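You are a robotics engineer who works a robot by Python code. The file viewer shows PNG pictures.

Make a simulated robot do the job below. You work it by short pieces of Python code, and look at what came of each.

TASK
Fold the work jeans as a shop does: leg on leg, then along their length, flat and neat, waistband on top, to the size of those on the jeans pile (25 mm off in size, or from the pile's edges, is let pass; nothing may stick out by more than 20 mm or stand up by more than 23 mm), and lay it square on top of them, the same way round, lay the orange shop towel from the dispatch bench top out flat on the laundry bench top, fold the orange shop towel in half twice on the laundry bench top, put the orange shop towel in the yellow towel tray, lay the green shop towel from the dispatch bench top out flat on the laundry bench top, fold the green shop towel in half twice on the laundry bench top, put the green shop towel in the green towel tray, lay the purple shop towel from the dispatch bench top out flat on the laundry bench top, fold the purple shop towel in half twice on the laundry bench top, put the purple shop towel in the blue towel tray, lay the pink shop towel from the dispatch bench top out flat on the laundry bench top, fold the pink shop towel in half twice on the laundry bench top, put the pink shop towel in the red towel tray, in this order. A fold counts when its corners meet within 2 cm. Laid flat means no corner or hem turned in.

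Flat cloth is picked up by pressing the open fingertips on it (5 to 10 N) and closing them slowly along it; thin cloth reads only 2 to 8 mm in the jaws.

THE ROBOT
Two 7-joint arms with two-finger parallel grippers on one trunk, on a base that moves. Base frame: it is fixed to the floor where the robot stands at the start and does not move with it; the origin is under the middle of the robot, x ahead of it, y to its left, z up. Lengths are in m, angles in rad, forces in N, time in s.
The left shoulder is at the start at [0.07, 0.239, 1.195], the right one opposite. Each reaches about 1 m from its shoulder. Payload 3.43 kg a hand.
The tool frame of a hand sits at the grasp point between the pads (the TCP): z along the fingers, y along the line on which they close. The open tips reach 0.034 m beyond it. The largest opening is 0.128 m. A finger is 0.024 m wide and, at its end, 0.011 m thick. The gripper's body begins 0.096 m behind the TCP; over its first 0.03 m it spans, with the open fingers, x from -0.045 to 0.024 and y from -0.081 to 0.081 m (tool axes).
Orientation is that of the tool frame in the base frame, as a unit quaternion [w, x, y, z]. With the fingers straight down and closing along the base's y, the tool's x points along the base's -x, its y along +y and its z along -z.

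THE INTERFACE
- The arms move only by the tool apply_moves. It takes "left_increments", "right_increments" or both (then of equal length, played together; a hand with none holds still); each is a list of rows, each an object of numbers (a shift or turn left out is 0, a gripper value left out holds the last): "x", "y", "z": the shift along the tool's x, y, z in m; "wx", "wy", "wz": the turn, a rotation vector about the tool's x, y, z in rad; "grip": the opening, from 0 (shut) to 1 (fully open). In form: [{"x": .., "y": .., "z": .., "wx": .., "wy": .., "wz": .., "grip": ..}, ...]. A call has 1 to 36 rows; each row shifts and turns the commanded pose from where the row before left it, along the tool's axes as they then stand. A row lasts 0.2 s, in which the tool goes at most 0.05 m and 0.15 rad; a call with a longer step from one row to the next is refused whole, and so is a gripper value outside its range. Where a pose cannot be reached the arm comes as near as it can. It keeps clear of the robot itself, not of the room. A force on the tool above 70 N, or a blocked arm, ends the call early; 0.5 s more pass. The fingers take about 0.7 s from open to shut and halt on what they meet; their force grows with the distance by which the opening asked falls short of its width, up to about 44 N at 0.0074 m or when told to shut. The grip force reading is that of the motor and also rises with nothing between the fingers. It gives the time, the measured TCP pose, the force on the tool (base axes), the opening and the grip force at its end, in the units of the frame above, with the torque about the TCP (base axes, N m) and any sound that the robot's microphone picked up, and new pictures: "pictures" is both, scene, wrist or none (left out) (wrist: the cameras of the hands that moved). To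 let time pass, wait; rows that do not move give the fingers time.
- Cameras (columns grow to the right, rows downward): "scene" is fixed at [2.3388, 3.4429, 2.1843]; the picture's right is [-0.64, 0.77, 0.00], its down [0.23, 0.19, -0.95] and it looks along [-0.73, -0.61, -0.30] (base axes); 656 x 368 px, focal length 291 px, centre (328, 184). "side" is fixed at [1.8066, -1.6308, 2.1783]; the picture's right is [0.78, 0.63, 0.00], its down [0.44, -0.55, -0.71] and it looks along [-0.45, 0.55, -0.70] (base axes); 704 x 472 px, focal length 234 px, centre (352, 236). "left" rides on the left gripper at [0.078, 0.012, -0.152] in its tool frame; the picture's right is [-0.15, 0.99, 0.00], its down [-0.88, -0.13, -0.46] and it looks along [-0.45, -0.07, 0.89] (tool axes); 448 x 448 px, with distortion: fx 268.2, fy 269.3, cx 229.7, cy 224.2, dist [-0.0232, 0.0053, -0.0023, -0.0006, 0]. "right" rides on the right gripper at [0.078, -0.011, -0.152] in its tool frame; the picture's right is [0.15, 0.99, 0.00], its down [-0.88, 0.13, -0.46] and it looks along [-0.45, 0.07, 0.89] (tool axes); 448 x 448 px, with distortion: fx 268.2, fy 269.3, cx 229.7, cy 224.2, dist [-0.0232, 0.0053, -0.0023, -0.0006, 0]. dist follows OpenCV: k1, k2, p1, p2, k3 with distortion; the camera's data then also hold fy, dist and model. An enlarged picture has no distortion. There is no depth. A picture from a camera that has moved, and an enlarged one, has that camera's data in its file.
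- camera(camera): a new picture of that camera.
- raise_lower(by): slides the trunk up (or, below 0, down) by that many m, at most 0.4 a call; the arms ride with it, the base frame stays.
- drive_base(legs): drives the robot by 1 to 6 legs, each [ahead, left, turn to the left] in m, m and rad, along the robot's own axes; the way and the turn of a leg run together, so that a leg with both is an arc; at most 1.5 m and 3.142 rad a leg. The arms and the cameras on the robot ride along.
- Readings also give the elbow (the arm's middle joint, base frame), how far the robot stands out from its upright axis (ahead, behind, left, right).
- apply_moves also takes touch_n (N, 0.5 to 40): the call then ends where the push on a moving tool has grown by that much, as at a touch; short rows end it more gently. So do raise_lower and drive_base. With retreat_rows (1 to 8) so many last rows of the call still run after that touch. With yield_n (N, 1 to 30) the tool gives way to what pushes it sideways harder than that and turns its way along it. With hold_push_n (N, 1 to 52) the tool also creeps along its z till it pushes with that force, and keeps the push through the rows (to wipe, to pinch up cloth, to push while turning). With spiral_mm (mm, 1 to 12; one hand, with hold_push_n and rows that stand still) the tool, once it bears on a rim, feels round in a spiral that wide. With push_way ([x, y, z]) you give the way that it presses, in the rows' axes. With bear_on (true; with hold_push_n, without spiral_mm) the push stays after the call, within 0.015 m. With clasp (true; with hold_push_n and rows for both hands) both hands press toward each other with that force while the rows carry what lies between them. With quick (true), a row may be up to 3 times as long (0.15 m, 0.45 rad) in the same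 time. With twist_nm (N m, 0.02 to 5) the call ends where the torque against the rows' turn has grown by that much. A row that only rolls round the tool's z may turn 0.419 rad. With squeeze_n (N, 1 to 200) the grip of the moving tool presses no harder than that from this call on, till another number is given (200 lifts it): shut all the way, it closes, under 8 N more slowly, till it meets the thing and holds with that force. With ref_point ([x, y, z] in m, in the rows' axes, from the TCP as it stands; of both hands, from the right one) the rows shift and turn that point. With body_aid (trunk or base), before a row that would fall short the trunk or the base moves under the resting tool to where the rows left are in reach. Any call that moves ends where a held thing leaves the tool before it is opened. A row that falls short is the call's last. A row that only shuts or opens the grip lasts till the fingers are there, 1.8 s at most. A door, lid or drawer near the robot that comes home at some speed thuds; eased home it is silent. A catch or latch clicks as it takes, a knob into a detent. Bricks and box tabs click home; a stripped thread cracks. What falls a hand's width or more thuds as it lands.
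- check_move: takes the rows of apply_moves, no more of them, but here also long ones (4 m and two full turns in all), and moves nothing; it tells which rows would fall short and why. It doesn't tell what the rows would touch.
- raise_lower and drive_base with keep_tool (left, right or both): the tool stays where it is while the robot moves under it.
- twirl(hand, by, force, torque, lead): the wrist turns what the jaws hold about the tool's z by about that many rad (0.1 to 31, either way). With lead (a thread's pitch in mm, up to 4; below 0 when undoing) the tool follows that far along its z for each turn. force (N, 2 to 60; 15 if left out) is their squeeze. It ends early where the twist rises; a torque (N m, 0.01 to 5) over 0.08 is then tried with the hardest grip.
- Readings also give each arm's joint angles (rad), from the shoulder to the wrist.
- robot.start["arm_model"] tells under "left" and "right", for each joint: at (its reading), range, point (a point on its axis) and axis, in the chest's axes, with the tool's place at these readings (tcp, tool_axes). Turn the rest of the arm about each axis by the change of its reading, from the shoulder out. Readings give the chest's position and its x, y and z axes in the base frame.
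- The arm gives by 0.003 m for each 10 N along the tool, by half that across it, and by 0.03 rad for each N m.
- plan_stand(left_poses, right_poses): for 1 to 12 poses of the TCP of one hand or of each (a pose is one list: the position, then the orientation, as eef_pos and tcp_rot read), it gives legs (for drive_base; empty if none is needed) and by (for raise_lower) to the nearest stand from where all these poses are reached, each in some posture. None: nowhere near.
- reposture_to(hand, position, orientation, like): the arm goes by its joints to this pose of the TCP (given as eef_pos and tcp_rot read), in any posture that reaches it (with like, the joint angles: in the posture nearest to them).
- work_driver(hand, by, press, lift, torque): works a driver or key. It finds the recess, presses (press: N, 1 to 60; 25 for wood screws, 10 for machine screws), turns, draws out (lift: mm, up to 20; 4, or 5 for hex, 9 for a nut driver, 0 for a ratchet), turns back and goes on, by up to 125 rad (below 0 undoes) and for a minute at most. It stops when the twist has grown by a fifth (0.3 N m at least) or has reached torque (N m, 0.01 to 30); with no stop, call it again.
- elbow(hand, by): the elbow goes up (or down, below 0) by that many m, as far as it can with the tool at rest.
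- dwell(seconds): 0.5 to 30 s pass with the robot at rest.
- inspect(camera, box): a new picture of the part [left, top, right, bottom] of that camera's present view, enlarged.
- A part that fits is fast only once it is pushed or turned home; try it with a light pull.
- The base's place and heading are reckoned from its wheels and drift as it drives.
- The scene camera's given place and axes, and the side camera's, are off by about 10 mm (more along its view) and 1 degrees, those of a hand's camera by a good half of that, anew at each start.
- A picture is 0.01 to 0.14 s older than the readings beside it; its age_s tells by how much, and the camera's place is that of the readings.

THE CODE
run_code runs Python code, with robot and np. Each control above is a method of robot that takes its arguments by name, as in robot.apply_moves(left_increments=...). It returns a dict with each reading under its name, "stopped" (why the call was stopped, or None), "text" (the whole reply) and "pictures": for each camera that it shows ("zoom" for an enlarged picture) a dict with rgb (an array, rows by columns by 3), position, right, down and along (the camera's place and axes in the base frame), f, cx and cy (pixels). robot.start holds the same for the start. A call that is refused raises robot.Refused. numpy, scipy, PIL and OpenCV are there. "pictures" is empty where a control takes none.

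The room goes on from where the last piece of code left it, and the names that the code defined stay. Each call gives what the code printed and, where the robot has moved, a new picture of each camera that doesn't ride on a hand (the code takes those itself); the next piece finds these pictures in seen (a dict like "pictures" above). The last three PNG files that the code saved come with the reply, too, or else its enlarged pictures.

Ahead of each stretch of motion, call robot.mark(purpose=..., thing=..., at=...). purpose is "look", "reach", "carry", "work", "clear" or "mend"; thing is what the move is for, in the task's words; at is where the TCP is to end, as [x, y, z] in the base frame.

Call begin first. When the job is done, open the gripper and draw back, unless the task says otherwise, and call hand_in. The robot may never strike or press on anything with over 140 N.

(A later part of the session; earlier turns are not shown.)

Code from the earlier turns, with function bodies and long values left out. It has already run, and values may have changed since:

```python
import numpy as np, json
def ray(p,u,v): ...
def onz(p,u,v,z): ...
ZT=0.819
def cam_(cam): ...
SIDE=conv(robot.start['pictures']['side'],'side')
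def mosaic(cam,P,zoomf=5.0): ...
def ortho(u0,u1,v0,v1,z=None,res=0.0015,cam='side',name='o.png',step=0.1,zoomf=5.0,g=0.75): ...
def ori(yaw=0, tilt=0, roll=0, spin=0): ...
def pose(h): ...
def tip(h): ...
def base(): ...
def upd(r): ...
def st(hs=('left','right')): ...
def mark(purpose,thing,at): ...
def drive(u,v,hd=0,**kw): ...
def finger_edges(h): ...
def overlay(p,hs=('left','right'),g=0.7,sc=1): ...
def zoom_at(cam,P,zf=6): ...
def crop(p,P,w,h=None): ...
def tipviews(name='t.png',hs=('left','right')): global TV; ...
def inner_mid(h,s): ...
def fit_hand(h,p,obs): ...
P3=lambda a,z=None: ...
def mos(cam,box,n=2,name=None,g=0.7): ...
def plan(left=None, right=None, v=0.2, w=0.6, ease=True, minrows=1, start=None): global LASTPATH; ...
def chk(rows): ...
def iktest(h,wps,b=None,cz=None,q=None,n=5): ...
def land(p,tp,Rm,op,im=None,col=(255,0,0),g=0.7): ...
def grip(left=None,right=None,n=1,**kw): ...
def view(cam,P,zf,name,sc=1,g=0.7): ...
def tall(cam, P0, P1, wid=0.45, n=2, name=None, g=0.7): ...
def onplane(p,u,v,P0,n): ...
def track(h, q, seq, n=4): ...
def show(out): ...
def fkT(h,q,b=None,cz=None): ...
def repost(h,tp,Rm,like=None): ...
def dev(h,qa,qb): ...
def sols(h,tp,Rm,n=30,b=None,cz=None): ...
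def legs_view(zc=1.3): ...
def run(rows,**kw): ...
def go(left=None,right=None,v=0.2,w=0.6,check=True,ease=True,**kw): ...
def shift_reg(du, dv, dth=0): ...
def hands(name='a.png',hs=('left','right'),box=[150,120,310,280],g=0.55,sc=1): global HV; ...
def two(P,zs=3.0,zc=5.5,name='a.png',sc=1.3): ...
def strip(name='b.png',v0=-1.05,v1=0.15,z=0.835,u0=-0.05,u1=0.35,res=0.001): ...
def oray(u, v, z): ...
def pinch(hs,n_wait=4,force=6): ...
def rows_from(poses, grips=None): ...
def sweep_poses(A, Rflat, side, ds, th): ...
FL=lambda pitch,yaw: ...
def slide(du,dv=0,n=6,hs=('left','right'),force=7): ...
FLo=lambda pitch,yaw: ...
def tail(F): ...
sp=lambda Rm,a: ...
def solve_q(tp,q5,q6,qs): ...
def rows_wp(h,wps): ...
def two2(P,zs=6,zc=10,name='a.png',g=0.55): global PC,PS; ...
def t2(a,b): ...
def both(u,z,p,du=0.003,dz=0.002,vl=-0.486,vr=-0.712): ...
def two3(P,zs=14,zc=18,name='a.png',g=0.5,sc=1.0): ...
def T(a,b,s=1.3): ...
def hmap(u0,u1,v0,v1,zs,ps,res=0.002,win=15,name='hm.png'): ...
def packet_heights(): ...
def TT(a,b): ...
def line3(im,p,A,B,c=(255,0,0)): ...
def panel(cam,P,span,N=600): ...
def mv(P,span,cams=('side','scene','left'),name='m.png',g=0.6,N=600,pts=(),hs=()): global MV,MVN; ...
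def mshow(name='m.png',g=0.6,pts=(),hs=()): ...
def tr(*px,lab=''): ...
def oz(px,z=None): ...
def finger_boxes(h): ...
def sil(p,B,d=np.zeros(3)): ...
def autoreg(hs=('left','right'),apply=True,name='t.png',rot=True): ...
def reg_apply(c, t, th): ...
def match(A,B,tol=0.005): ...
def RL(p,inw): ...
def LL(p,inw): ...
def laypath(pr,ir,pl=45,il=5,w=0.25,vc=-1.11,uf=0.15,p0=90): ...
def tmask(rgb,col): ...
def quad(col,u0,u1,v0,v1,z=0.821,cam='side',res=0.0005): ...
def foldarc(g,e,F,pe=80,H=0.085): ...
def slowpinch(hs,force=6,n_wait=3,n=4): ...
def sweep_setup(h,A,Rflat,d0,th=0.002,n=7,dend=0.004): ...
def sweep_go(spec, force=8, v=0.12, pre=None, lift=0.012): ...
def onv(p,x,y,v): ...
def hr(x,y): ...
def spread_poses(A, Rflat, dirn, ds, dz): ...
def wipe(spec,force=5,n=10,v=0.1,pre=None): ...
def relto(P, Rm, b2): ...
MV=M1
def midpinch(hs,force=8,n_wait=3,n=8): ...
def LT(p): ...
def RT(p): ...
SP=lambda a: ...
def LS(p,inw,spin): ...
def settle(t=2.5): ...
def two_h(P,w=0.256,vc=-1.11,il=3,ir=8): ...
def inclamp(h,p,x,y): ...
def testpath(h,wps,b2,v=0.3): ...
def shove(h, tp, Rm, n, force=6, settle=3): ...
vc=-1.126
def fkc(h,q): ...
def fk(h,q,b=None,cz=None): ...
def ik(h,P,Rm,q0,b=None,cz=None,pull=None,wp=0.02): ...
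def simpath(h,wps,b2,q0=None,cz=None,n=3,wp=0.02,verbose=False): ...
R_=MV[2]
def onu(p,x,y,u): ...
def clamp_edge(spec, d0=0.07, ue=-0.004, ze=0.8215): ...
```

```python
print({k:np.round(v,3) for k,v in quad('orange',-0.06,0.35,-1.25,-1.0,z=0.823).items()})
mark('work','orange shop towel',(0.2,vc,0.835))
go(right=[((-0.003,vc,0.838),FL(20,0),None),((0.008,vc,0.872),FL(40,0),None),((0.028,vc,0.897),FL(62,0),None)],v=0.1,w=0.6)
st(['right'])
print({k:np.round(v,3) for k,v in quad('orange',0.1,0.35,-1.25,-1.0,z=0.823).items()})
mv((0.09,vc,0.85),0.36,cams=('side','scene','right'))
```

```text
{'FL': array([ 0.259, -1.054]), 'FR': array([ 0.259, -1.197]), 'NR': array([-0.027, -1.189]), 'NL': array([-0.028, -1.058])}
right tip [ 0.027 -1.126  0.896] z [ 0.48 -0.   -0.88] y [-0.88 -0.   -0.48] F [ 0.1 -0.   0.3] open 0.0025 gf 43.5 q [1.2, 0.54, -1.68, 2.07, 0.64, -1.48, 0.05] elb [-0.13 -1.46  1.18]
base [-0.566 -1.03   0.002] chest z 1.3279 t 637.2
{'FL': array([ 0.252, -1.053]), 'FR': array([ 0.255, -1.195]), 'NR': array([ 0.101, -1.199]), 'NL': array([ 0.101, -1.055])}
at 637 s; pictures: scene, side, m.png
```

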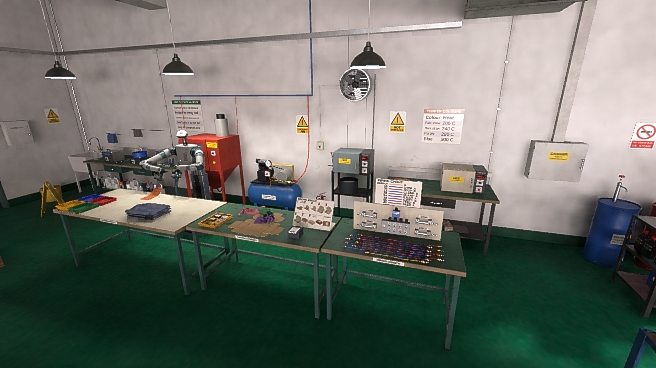

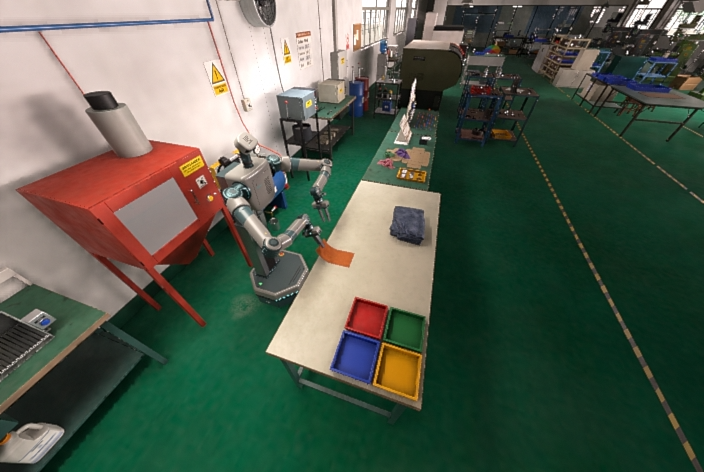

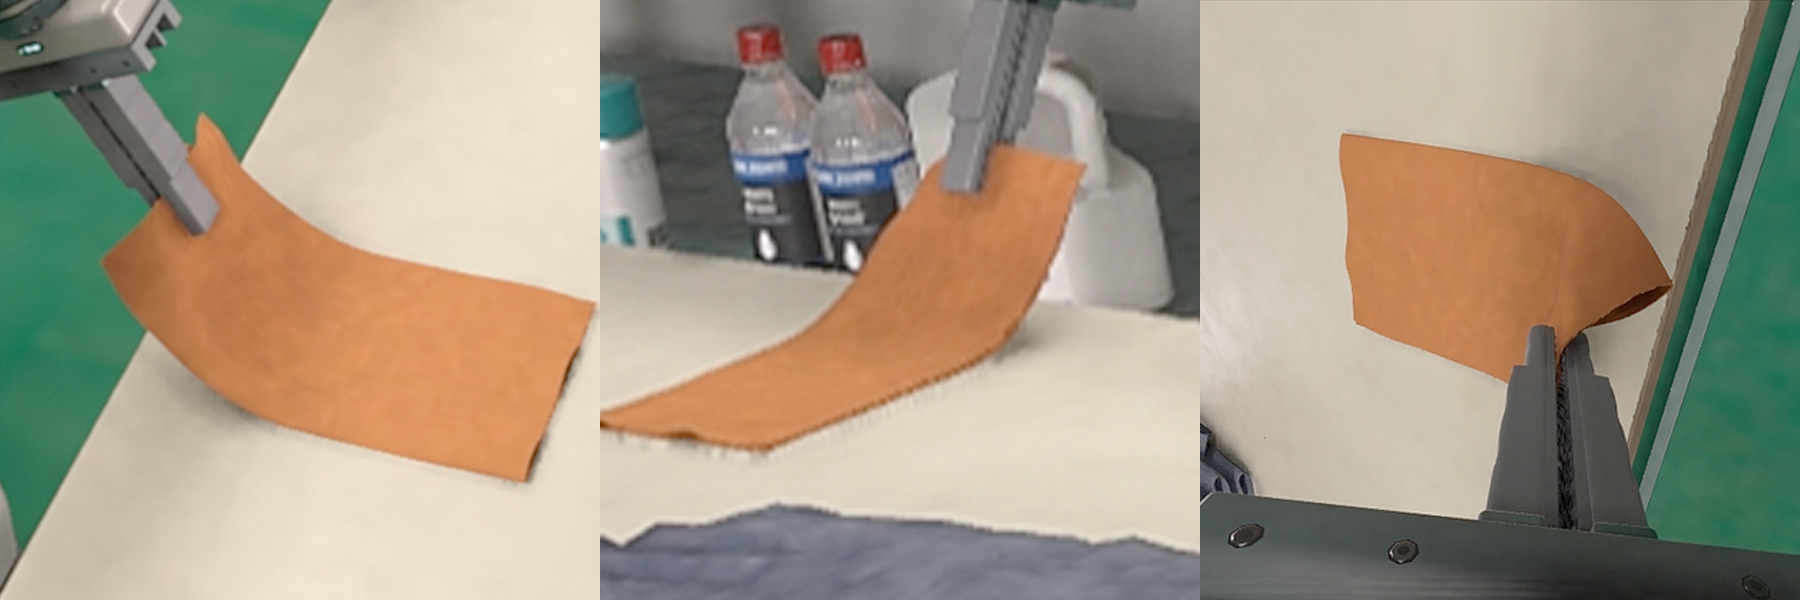

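```python
go(right=[((0.036,vc,0.907),FL(85,0),None)],v=0.1,w=0.6)
drive(-0.42,-1.03,0)
st(['right'])
mv((0.16,vc,0.85),0.30,cams=('side','scene','right'))
```

```text
right tip [ 0.182 -1.125  0.907] z [ 0.08  0.   -1.  ] y [-1.   -0.   -0.08] F [ 0.4  0.2 -0.3] open 0.0025 gf 44.1 q [1.3, 0.48, -1.58, 1.77, 1.22, -1.45, -0.27] elb [ 0.03 -1.44  1.22]
base [-0.419 -1.031  0.004] chest z 1.3266 t 640.2
at 641 s; pictures: scene, side, m.png
```

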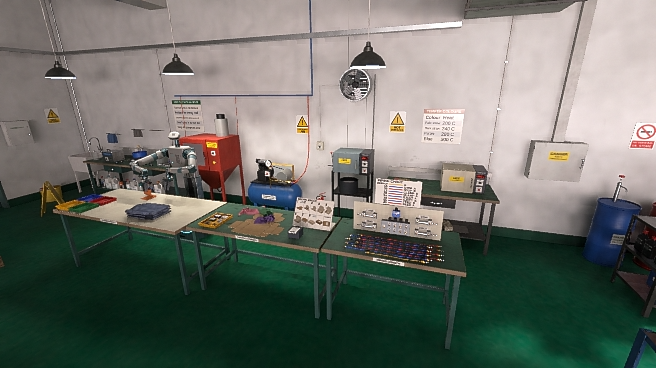

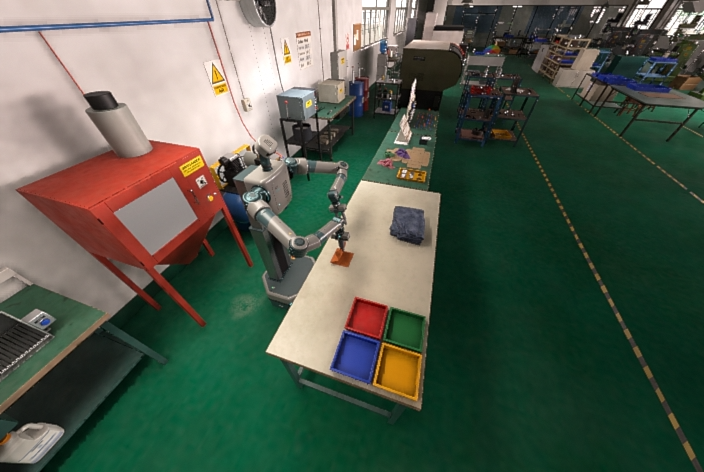

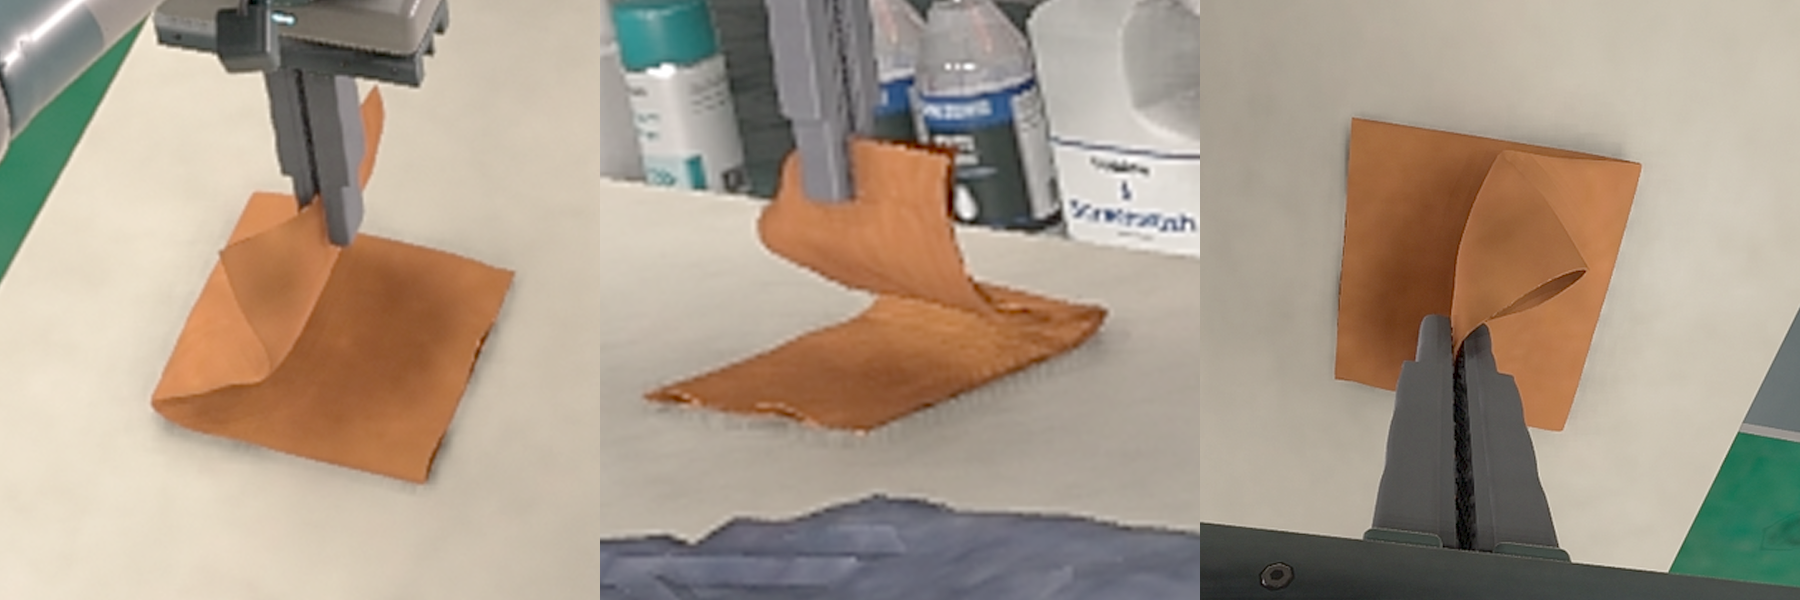

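```python
print('far',np.round(oz((1353,118),0.823),3),np.round(oz((1336,379),0.823),3),np.round(oz((425,483),0.823),3),np.round(oz((515,271),0.823),3))
print('crease',np.round(oz((1641,163),0.826),3),np.round(oz((1563,430),0.826),3))
tr((220,252),(1585,270),lab='R corner'); tr((378,88),(950,150),lab='L corner')
for pe in (118,122,126):
    print(pe,chk(plan(right=[((0.205,vc,0.875),FL(pe-4,0)),((0.225,vc,0.834),FL(pe,0)),((0.245,vc,0.86),FL(pe-6,0))],v=0.1))['text'][:120])
go(right=[((0.205,vc,0.875),FL(117,0),None)],v=0.1,w=0.6)
st(['right'])
mv((0.19,vc,0.85),0.28,cams=('side','scene','right'))
```

```text
far [ 0.246 -1.195  0.823] [ 0.246 -1.05   0.823] [ 0.249 -1.196  0.823] [ 0.25  -1.052  0.823]
crease [ 0.105 -1.197  0.826] [ 0.104 -1.044  0.826]
R corner [ 0.137 -1.164  0.918] [0.0015, 0.0015]
L corner [ 0.177 -1.054  0.94 ] [0.0029, 0.0029]
118 every row is in reach
122 right hand would fall short: row 8 (row 8: the arm is stretched; short by 0.004 m and 0.0 rad; another posture of the ar
126 right hand would fall short: row 8, 9 (row 8: the arm is stretched; short by 0.011 m and 0.017 rad; the last pose is in 
right tip [ 0.203 -1.126  0.876] z [-0.45 -0.   -0.9 ] y [-0.9   0.    0.45] F [0.8 0.1 0.2] open 0.0025 gf 44.1 q [1.26, 0.21, -1.53, 0.94, 1.64, -1.71, -0.84] elb [ 0.05 -1.33  1.2 ]
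base [-0.419 -1.031  0.004] chest z 1.3273 t 642.7
at 643 s; pictures: scene, side, m.png
```

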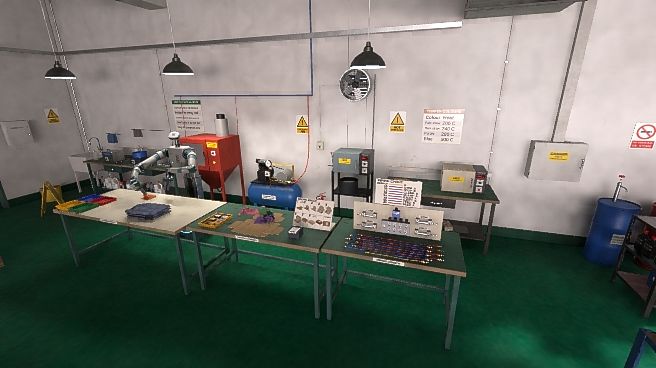

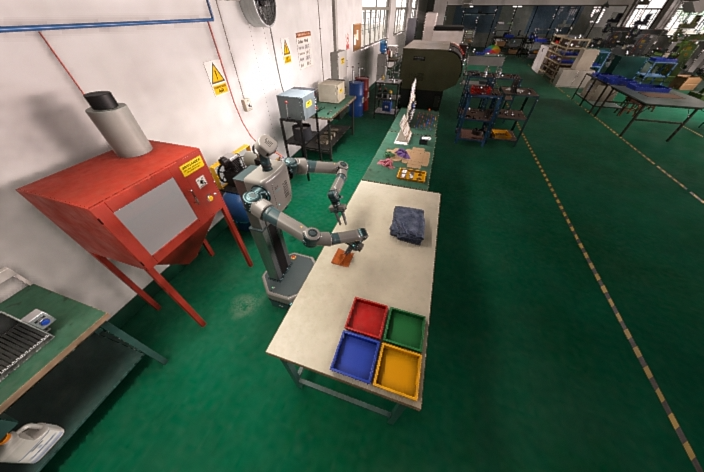

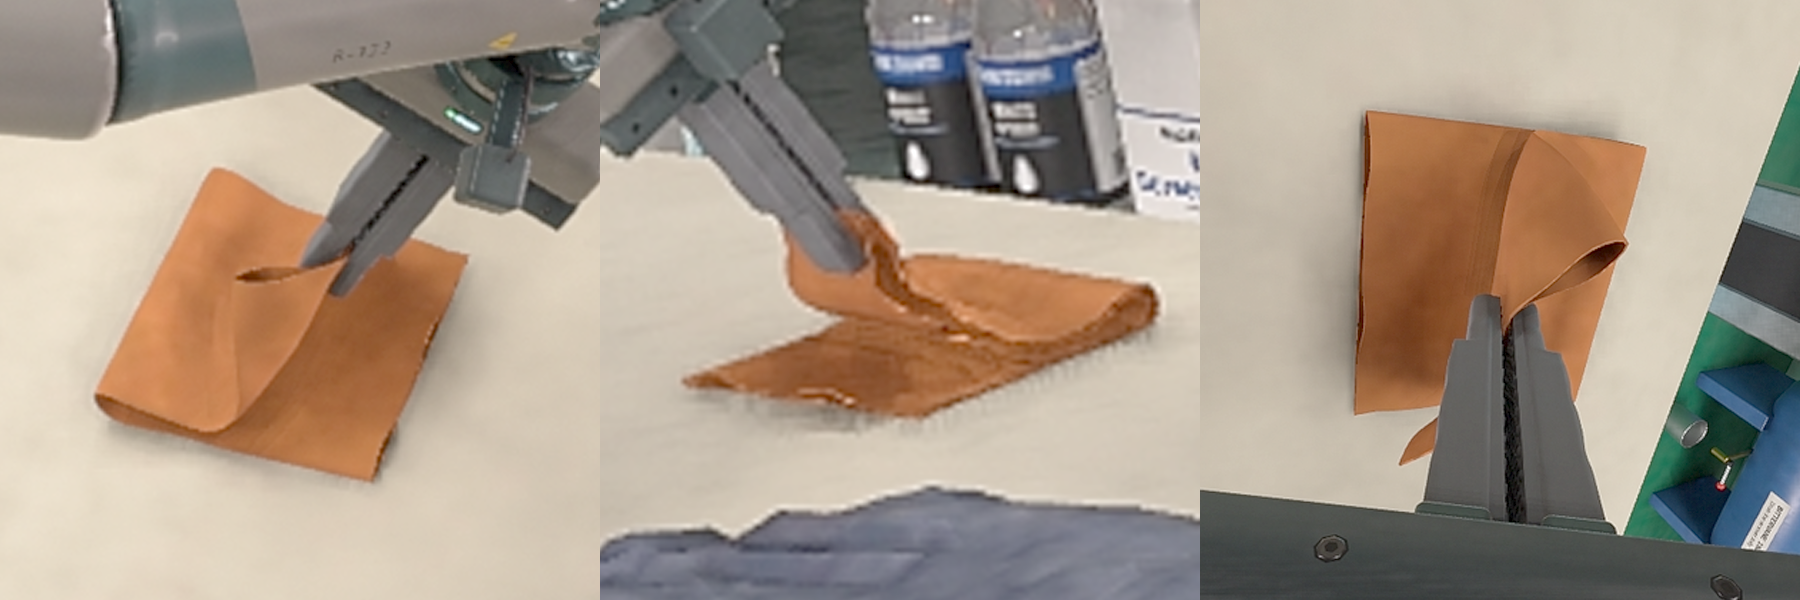

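```python
tr((237,277),(1627,243),lab='R corner')
match({'a':(875,262),'b':(880,280),'c':(868,235),'d':(950,338),'e':(905,255)},{'L':(1400,464)},tol=0.02)
mv((0.21,-1.08,0.86),0.16,cams=('scene','left'),N=800)
```

```text
R corner [ 0.178 -1.171  0.91 ] [0.0009, 0.0009]
a L [ 0.243 -1.072  0.89 ] 0.0034 d to L 0.249 R 0.069
b L [ 0.243 -1.068  0.884] 0.001 d to L 0.247 R 0.071
c L [ 0.243 -1.077  0.9  ] 0.007 d to L 0.252 R 0.067
d L [ 0.234 -1.043  0.856] 0.0001 d to L 0.229 R 0.091
e L [ 0.238 -1.066  0.889] 0.0084 d to L 0.241 R 0.071
at 643 s; pictures: m.png
```

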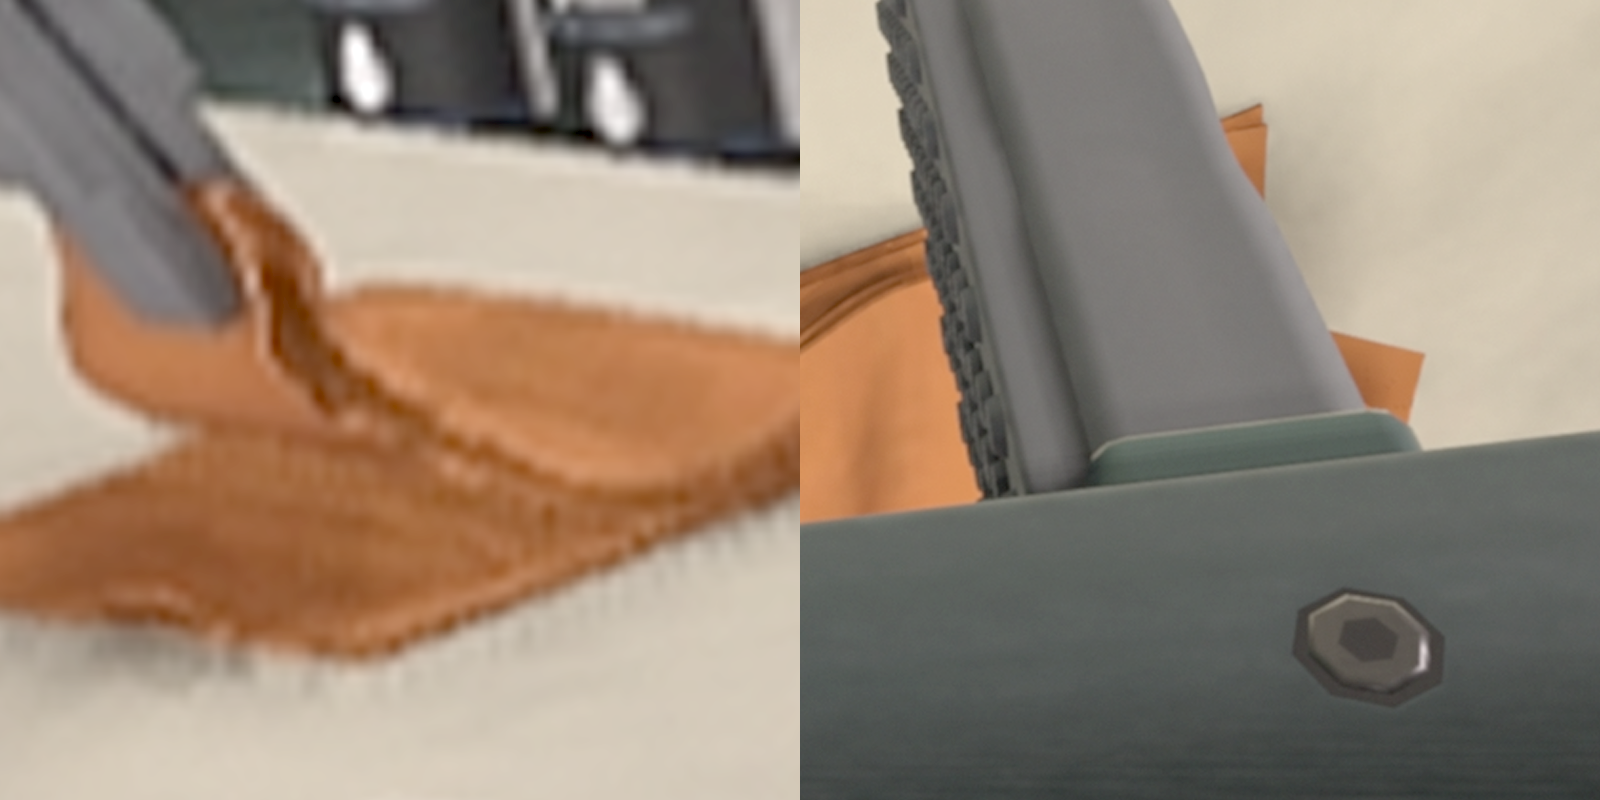

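```python
go(right=[((0.216,vc,0.855),FL(119,0),None),((0.221,vc,0.838),FL(120,0),None)],v=0.08,w=0.6)
st(['right'])
mv((0.19,vc,0.84),0.26,cams=('side','scene','right'))
```

```text
right tip [ 0.222 -1.126  0.838] z [-0.51  0.   -0.86] y [-0.86  0.    0.51] F [-0.5 -0.2 -0.6] open 0.0025 gf 43.3 q [1.22, 0.01, -1.54, 0.44, 1.62, -1.74, -1.13] elb [ 0.05 -1.24  1.18]
base [-0.419 -1.031  0.004] chest z 1.3273 t 644.5
at 645 s; pictures: scene, side, m.png
```

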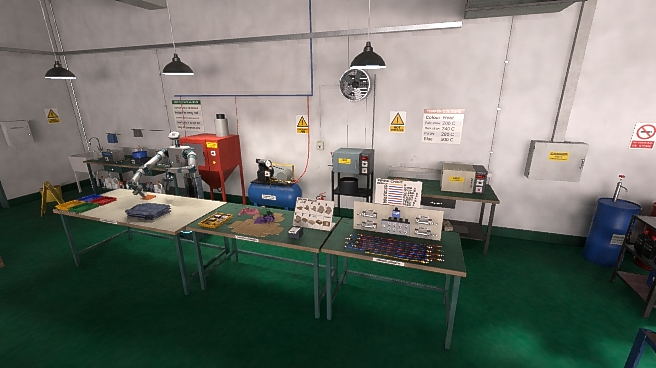

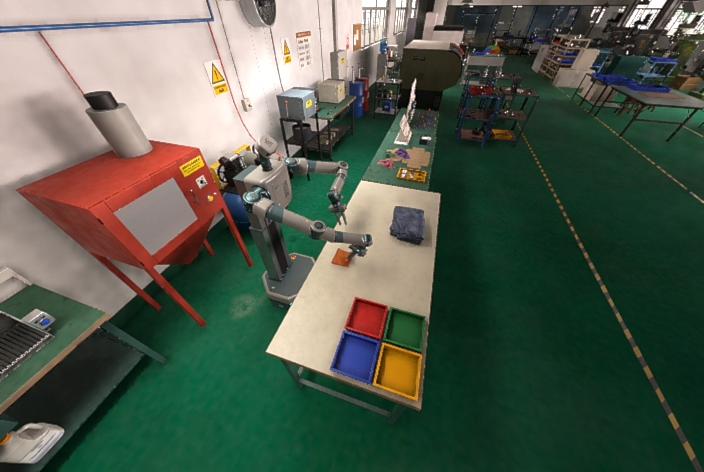

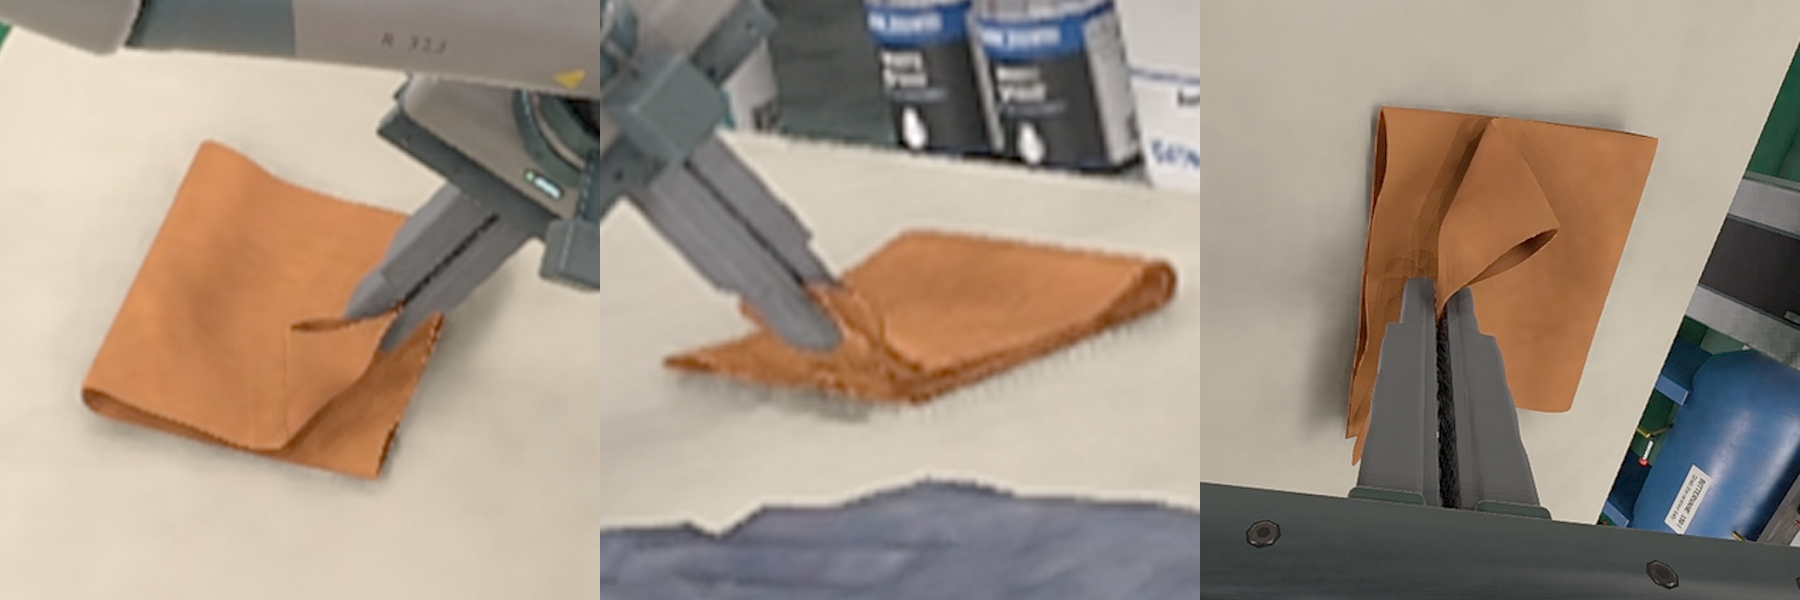

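```python
tr((290,327),(1559,229),lab='R corner')
go(right=[((0.223,vc,0.84),FL(119,0),0.014),((0.225,vc-0.02,0.841),FL(119,0),0.014),((0.227,vc-0.045,0.841),FL(118,0),0.014)],v=0.05,w=0.6)
st(['right'])
mv((0.19,vc,0.84),0.26,cams=('side','scene','right'))
```

```text
R corner [ 0.201 -1.168  0.873] [0.0001, 0.0001]
right tip [ 0.226 -1.172  0.84 ] z [-0.47 -0.01 -0.88] y [-0.88 -0.01  0.47] F [ 0.1  0.9 -0.1] open 0.0139 gf 0.1 q [1.24, 0.17, -1.58, 0.68, 1.65, -1.7, -1.07] elb [ 0.05 -1.31  1.19]
base [-0.419 -1.031  0.004] chest z 1.3266 t 646.9
at 647 s; pictures: scene, side, m.png
```

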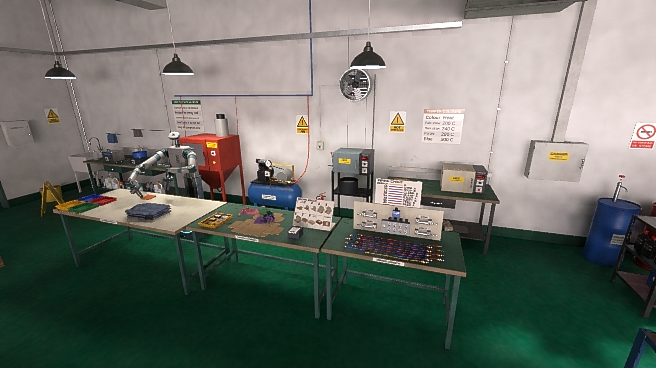

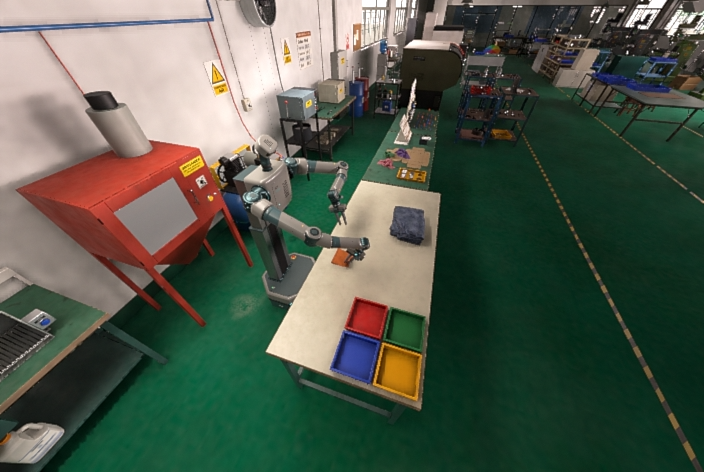

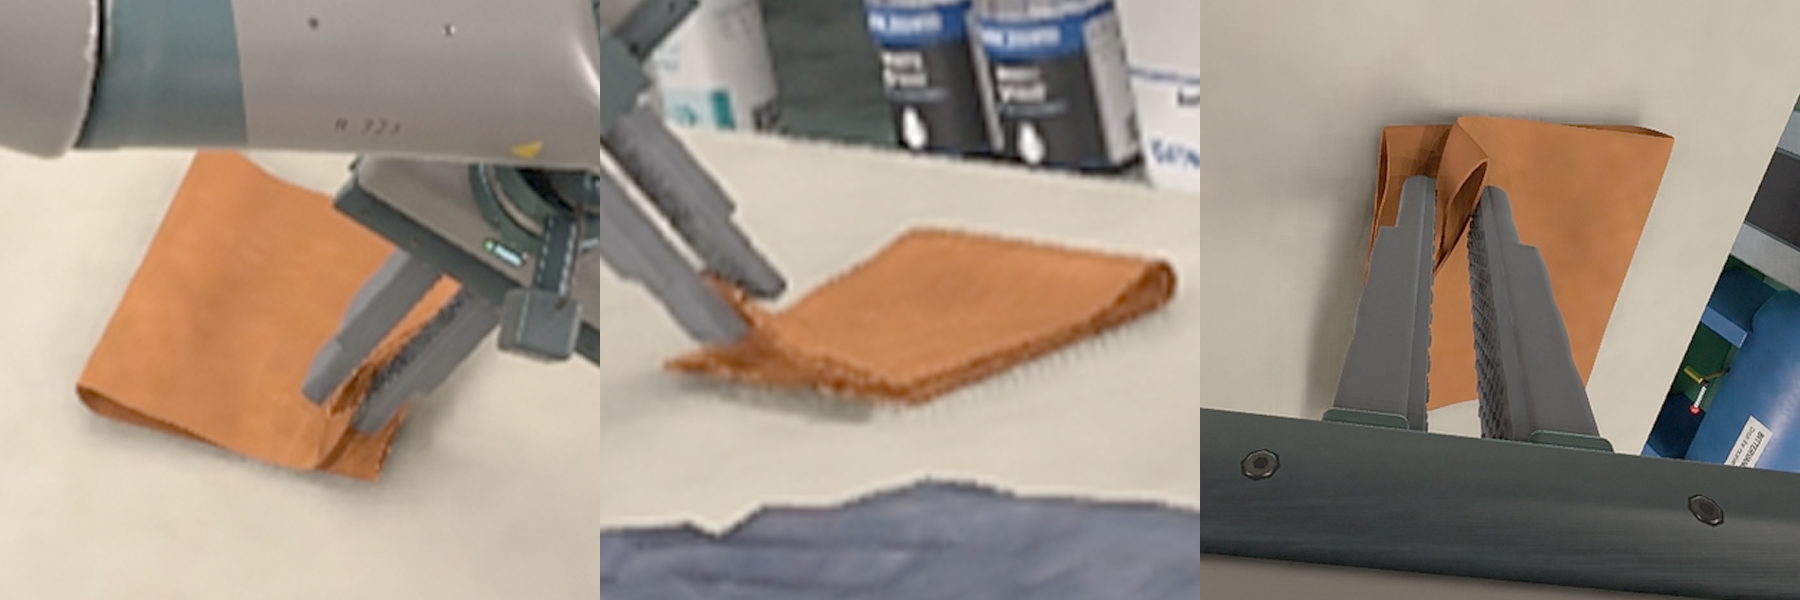

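```python
mark('clear','orange shop towel',(0.26,vc-0.05,0.90))
go(right=[((0.245,vc-0.051,0.842),FL(112,0),0.014),((0.275,vc-0.053,0.843),FL(104,0),0.014),((0.275,vc-0.053,0.88),FL(96,0),0.02)],v=0.06,w=0.5)
st(['right'])
mv((0.19,vc,0.84),0.26,cams=('side','scene','right'))
```

```text
right tip [ 0.275 -1.179  0.879] z [-0.1   0.   -0.99] y [-0.99  0.01  0.1 ] F [-0.7 -0.1 -0.1] open 0.0199 gf 0.1 q [1.31, 0.38, -1.58, 1.16, 1.46, -1.44, -0.77] elb [ 0.05 -1.39  1.22]
base [-0.419 -1.031  0.004] chest z 1.3295 t 650.1
at 650 s; pictures: scene, side, m.png
```

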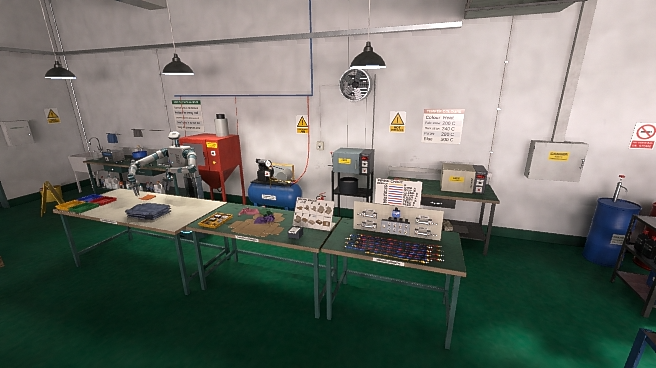

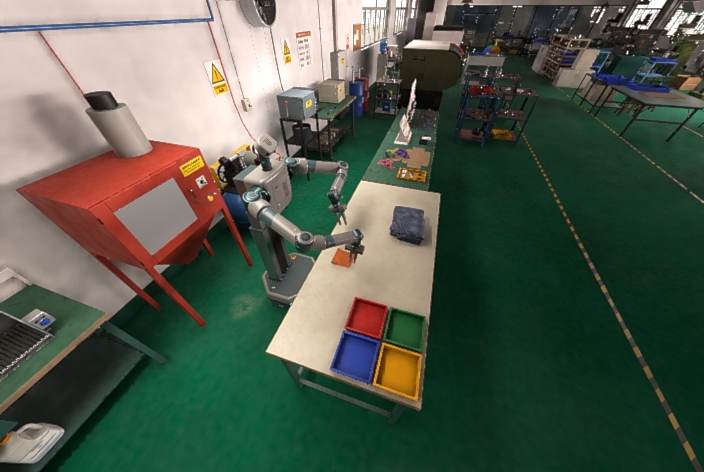

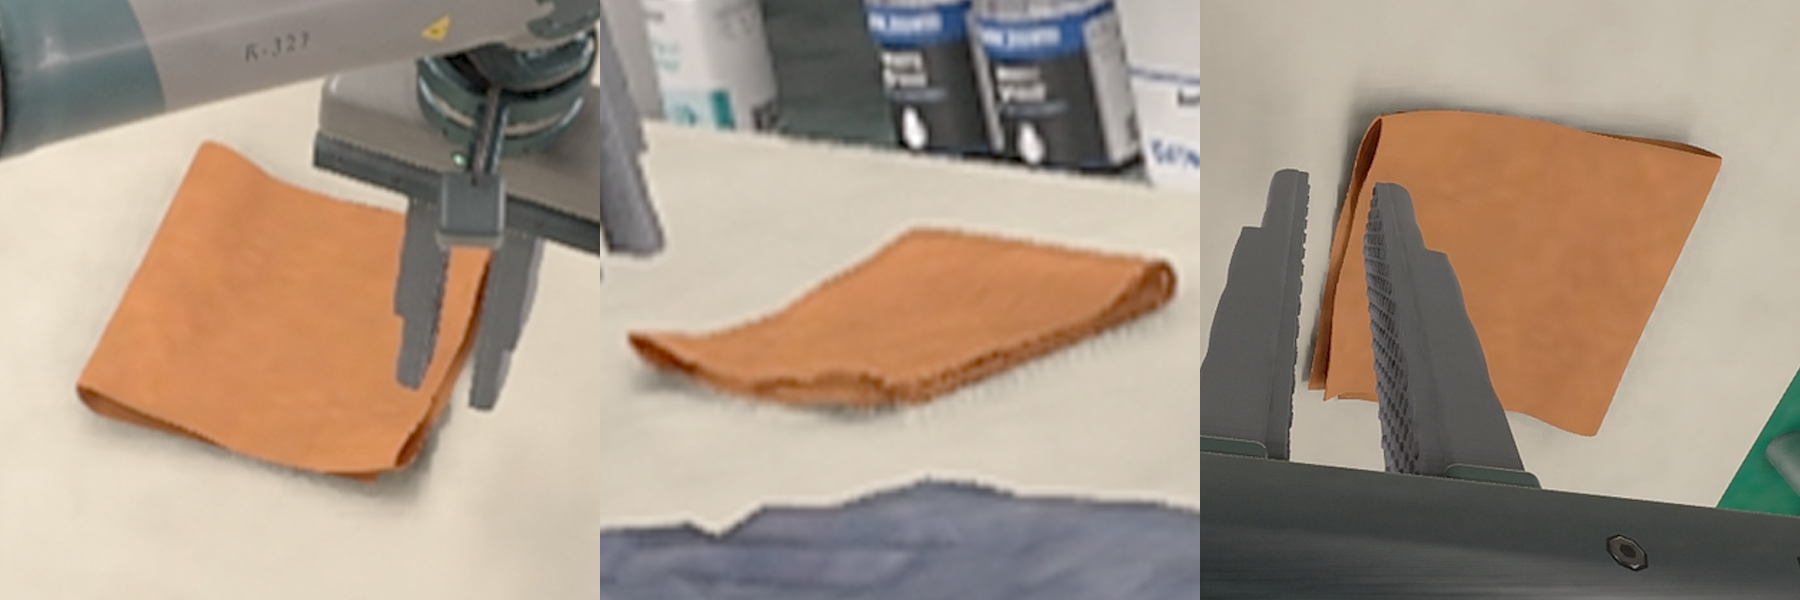

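```python
tr((402,468),(1380,117),(630,336),lab='top R corner')
print('bottom R',np.round(oz((375,480),0.823),3))
for p in [(1310,388),(1326,400),(1340,398)]: print('L',np.round(oz(p,0.824),3))
mv((0.245,-1.19,0.83),0.09,cams=('side','scene','right'))
```

```text
top R corner [ 0.259 -1.199  0.84 ] [0.0019, 0.0017, 0.0002]
bottom R [ 0.248 -1.197  0.823]
L [ 0.263 -1.059  0.824]
L [ 0.254 -1.052  0.824]
L [ 0.248 -1.054  0.824]
at 650 s; pictures: m.png
```

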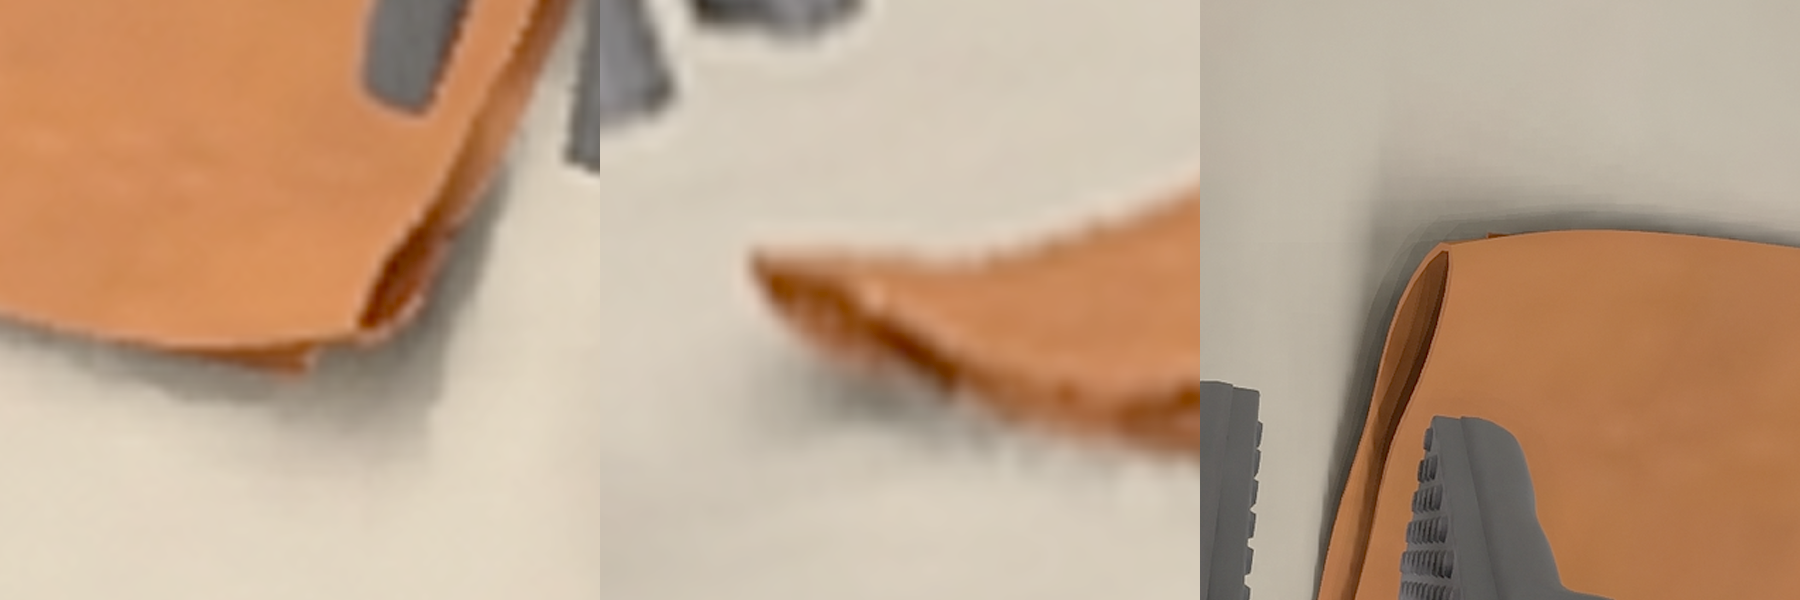

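```python
mv((0.25,-1.052,0.826),0.09,cams=('scene','right','left'))
hands('a.png',hs=('left',),box=[0,0,448,448],sc=2)
```

```text
at 650 s; pictures: m.png, a.png
```

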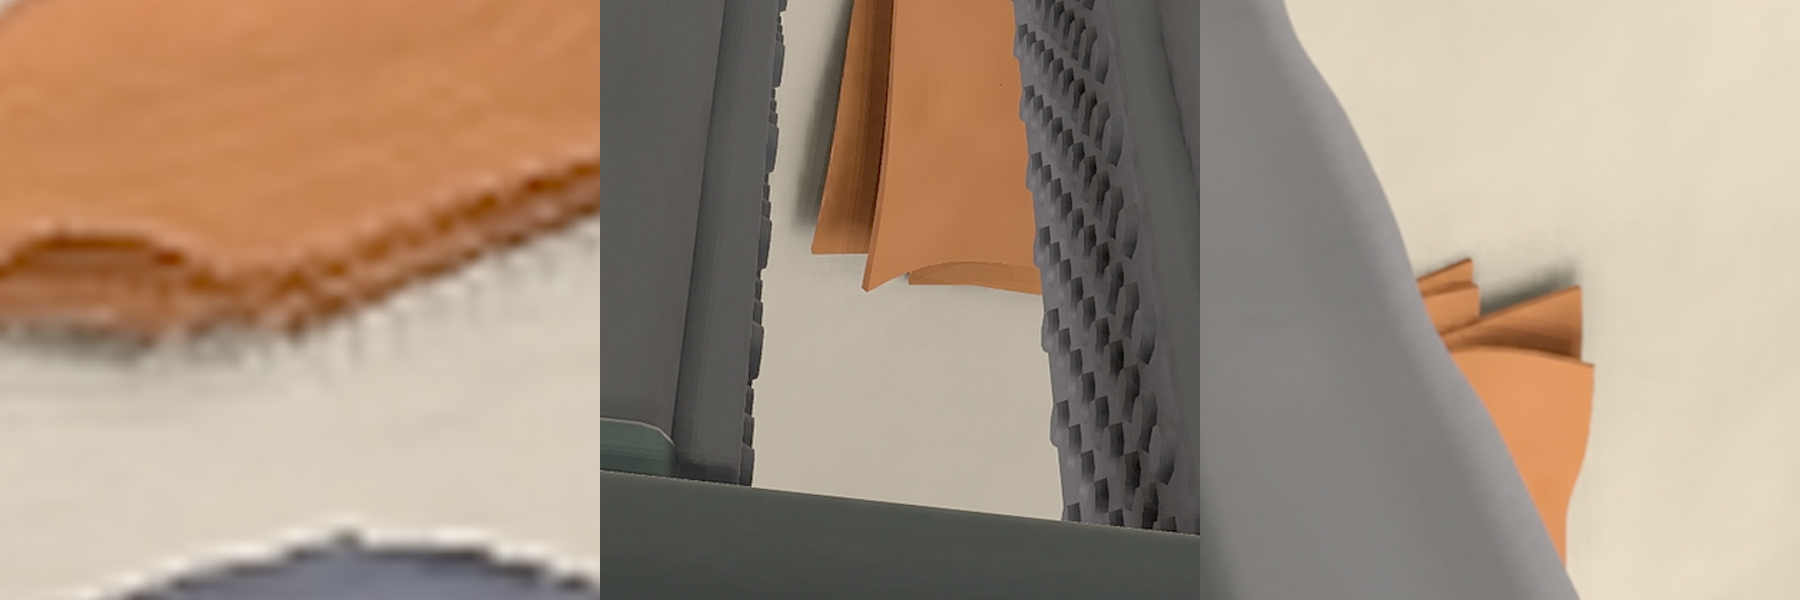

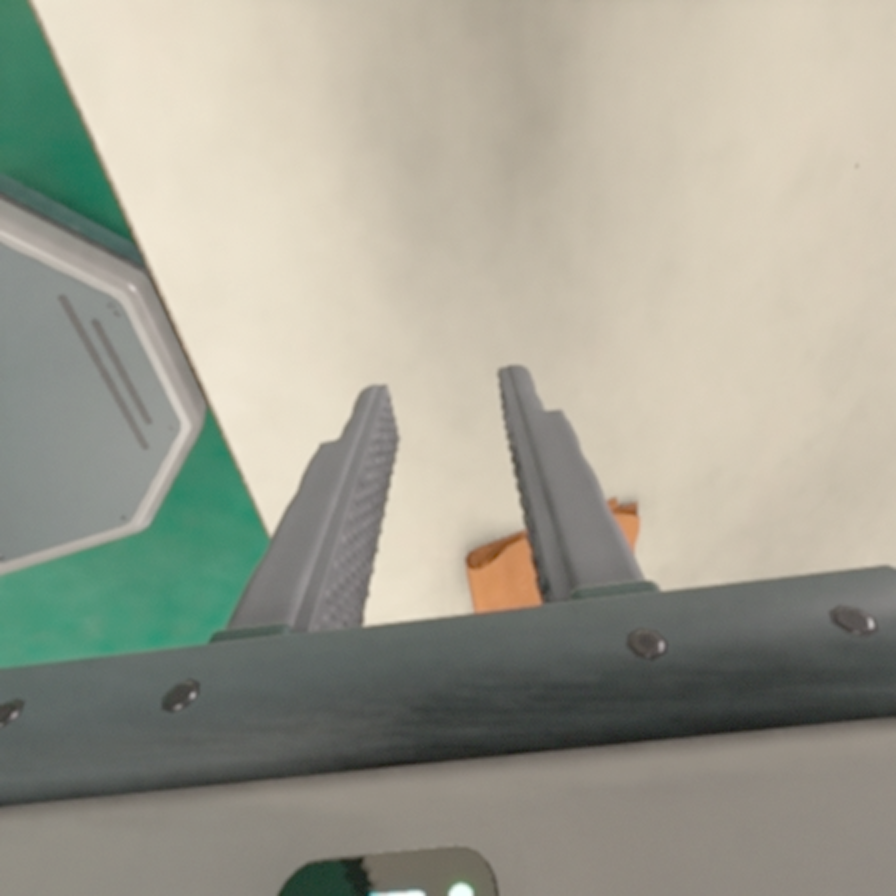

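```python
c1=tr((910,284),(1471,259),lab='layer1'); c2=tr((908,275),(1478,284),lab='layer2'); c3=tr((814,251),(1579,287),lab='layer3'); c4=tr((866,291),(1593,365),lab='layer4')
Cs=[c1,c2,c3,c4]; print(np.round([[np.linalg.norm(a-b) for a in Cs] for b in Cs],4))
```

```text
layer1 [ 0.248 -1.049  0.819] [0.0011, 0.0011]
layer2 [ 0.249 -1.052  0.821] [0.0006, 0.0006]
layer3 [ 0.265 -1.058  0.823] [0.0011, 0.0011]
layer4 [ 0.258 -1.061  0.836] [0.001, 0.001]
[[0.     0.004  0.0191 0.0232]
 [0.004  0.     0.0168 0.0199]
 [0.0191 0.0168 0.     0.0144]
 [0.0232 0.0199 0.0144 0.    ]]
at 650 s; pictures: none, as the robot has not moved
```

```python
mark('mend','orange shop towel',(0.232,-1.062,0.83))
print(np.round(LL(90,45)[:,2],2))
go(left=[((0.19,-0.99,0.89),LL(85,25),0.01),((0.232,-1.05,0.856),LL(90,45),0.0),((0.232,-1.062,0.842),LL(90,45),0.0)],
   right=[((0.23,-1.15,0.88),FL(92,0),0.04),((0.18,-1.10,0.862),FL(90,0),0.045),((0.17,-1.09,0.842),FL(90,0),0.045)],v=0.12,w=0.6)
st()
mv((0.232,-1.055,0.826),0.10,cams=('side','right','left'),hs=('left',),pts=[(0.232,-1.0535,0.822)])
```

```text
[ 0.   -0.71 -0.71]
left tip [ 0.232 -1.062  0.843] z [-0.   -0.71 -0.71] y [ 1. -0.  0.] F [ 0.6 -0.8  0.1] open 0.0001 gf 33.8 q [0.98, 0.42, -1.35, 1.3, 1.72, -0.87, -1.02] elb [-0.01 -0.64  1.11]
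right tip [ 0.171 -1.089  0.841] z [ 0.01  0.   -1.  ] y [-1.   -0.   -0.01] F [ 0.2 -0.2  0.4] open 0.0447 gf 0.0 q [1.23, 0.37, -1.66, 1.6, 1.23, -1.37, -0.3] elb [ 0.04 -1.39  1.19]
base [-0.419 -1.031  0.004] chest z 1.3283 t 653.0
at 653 s; pictures: scene, side, m.png
```

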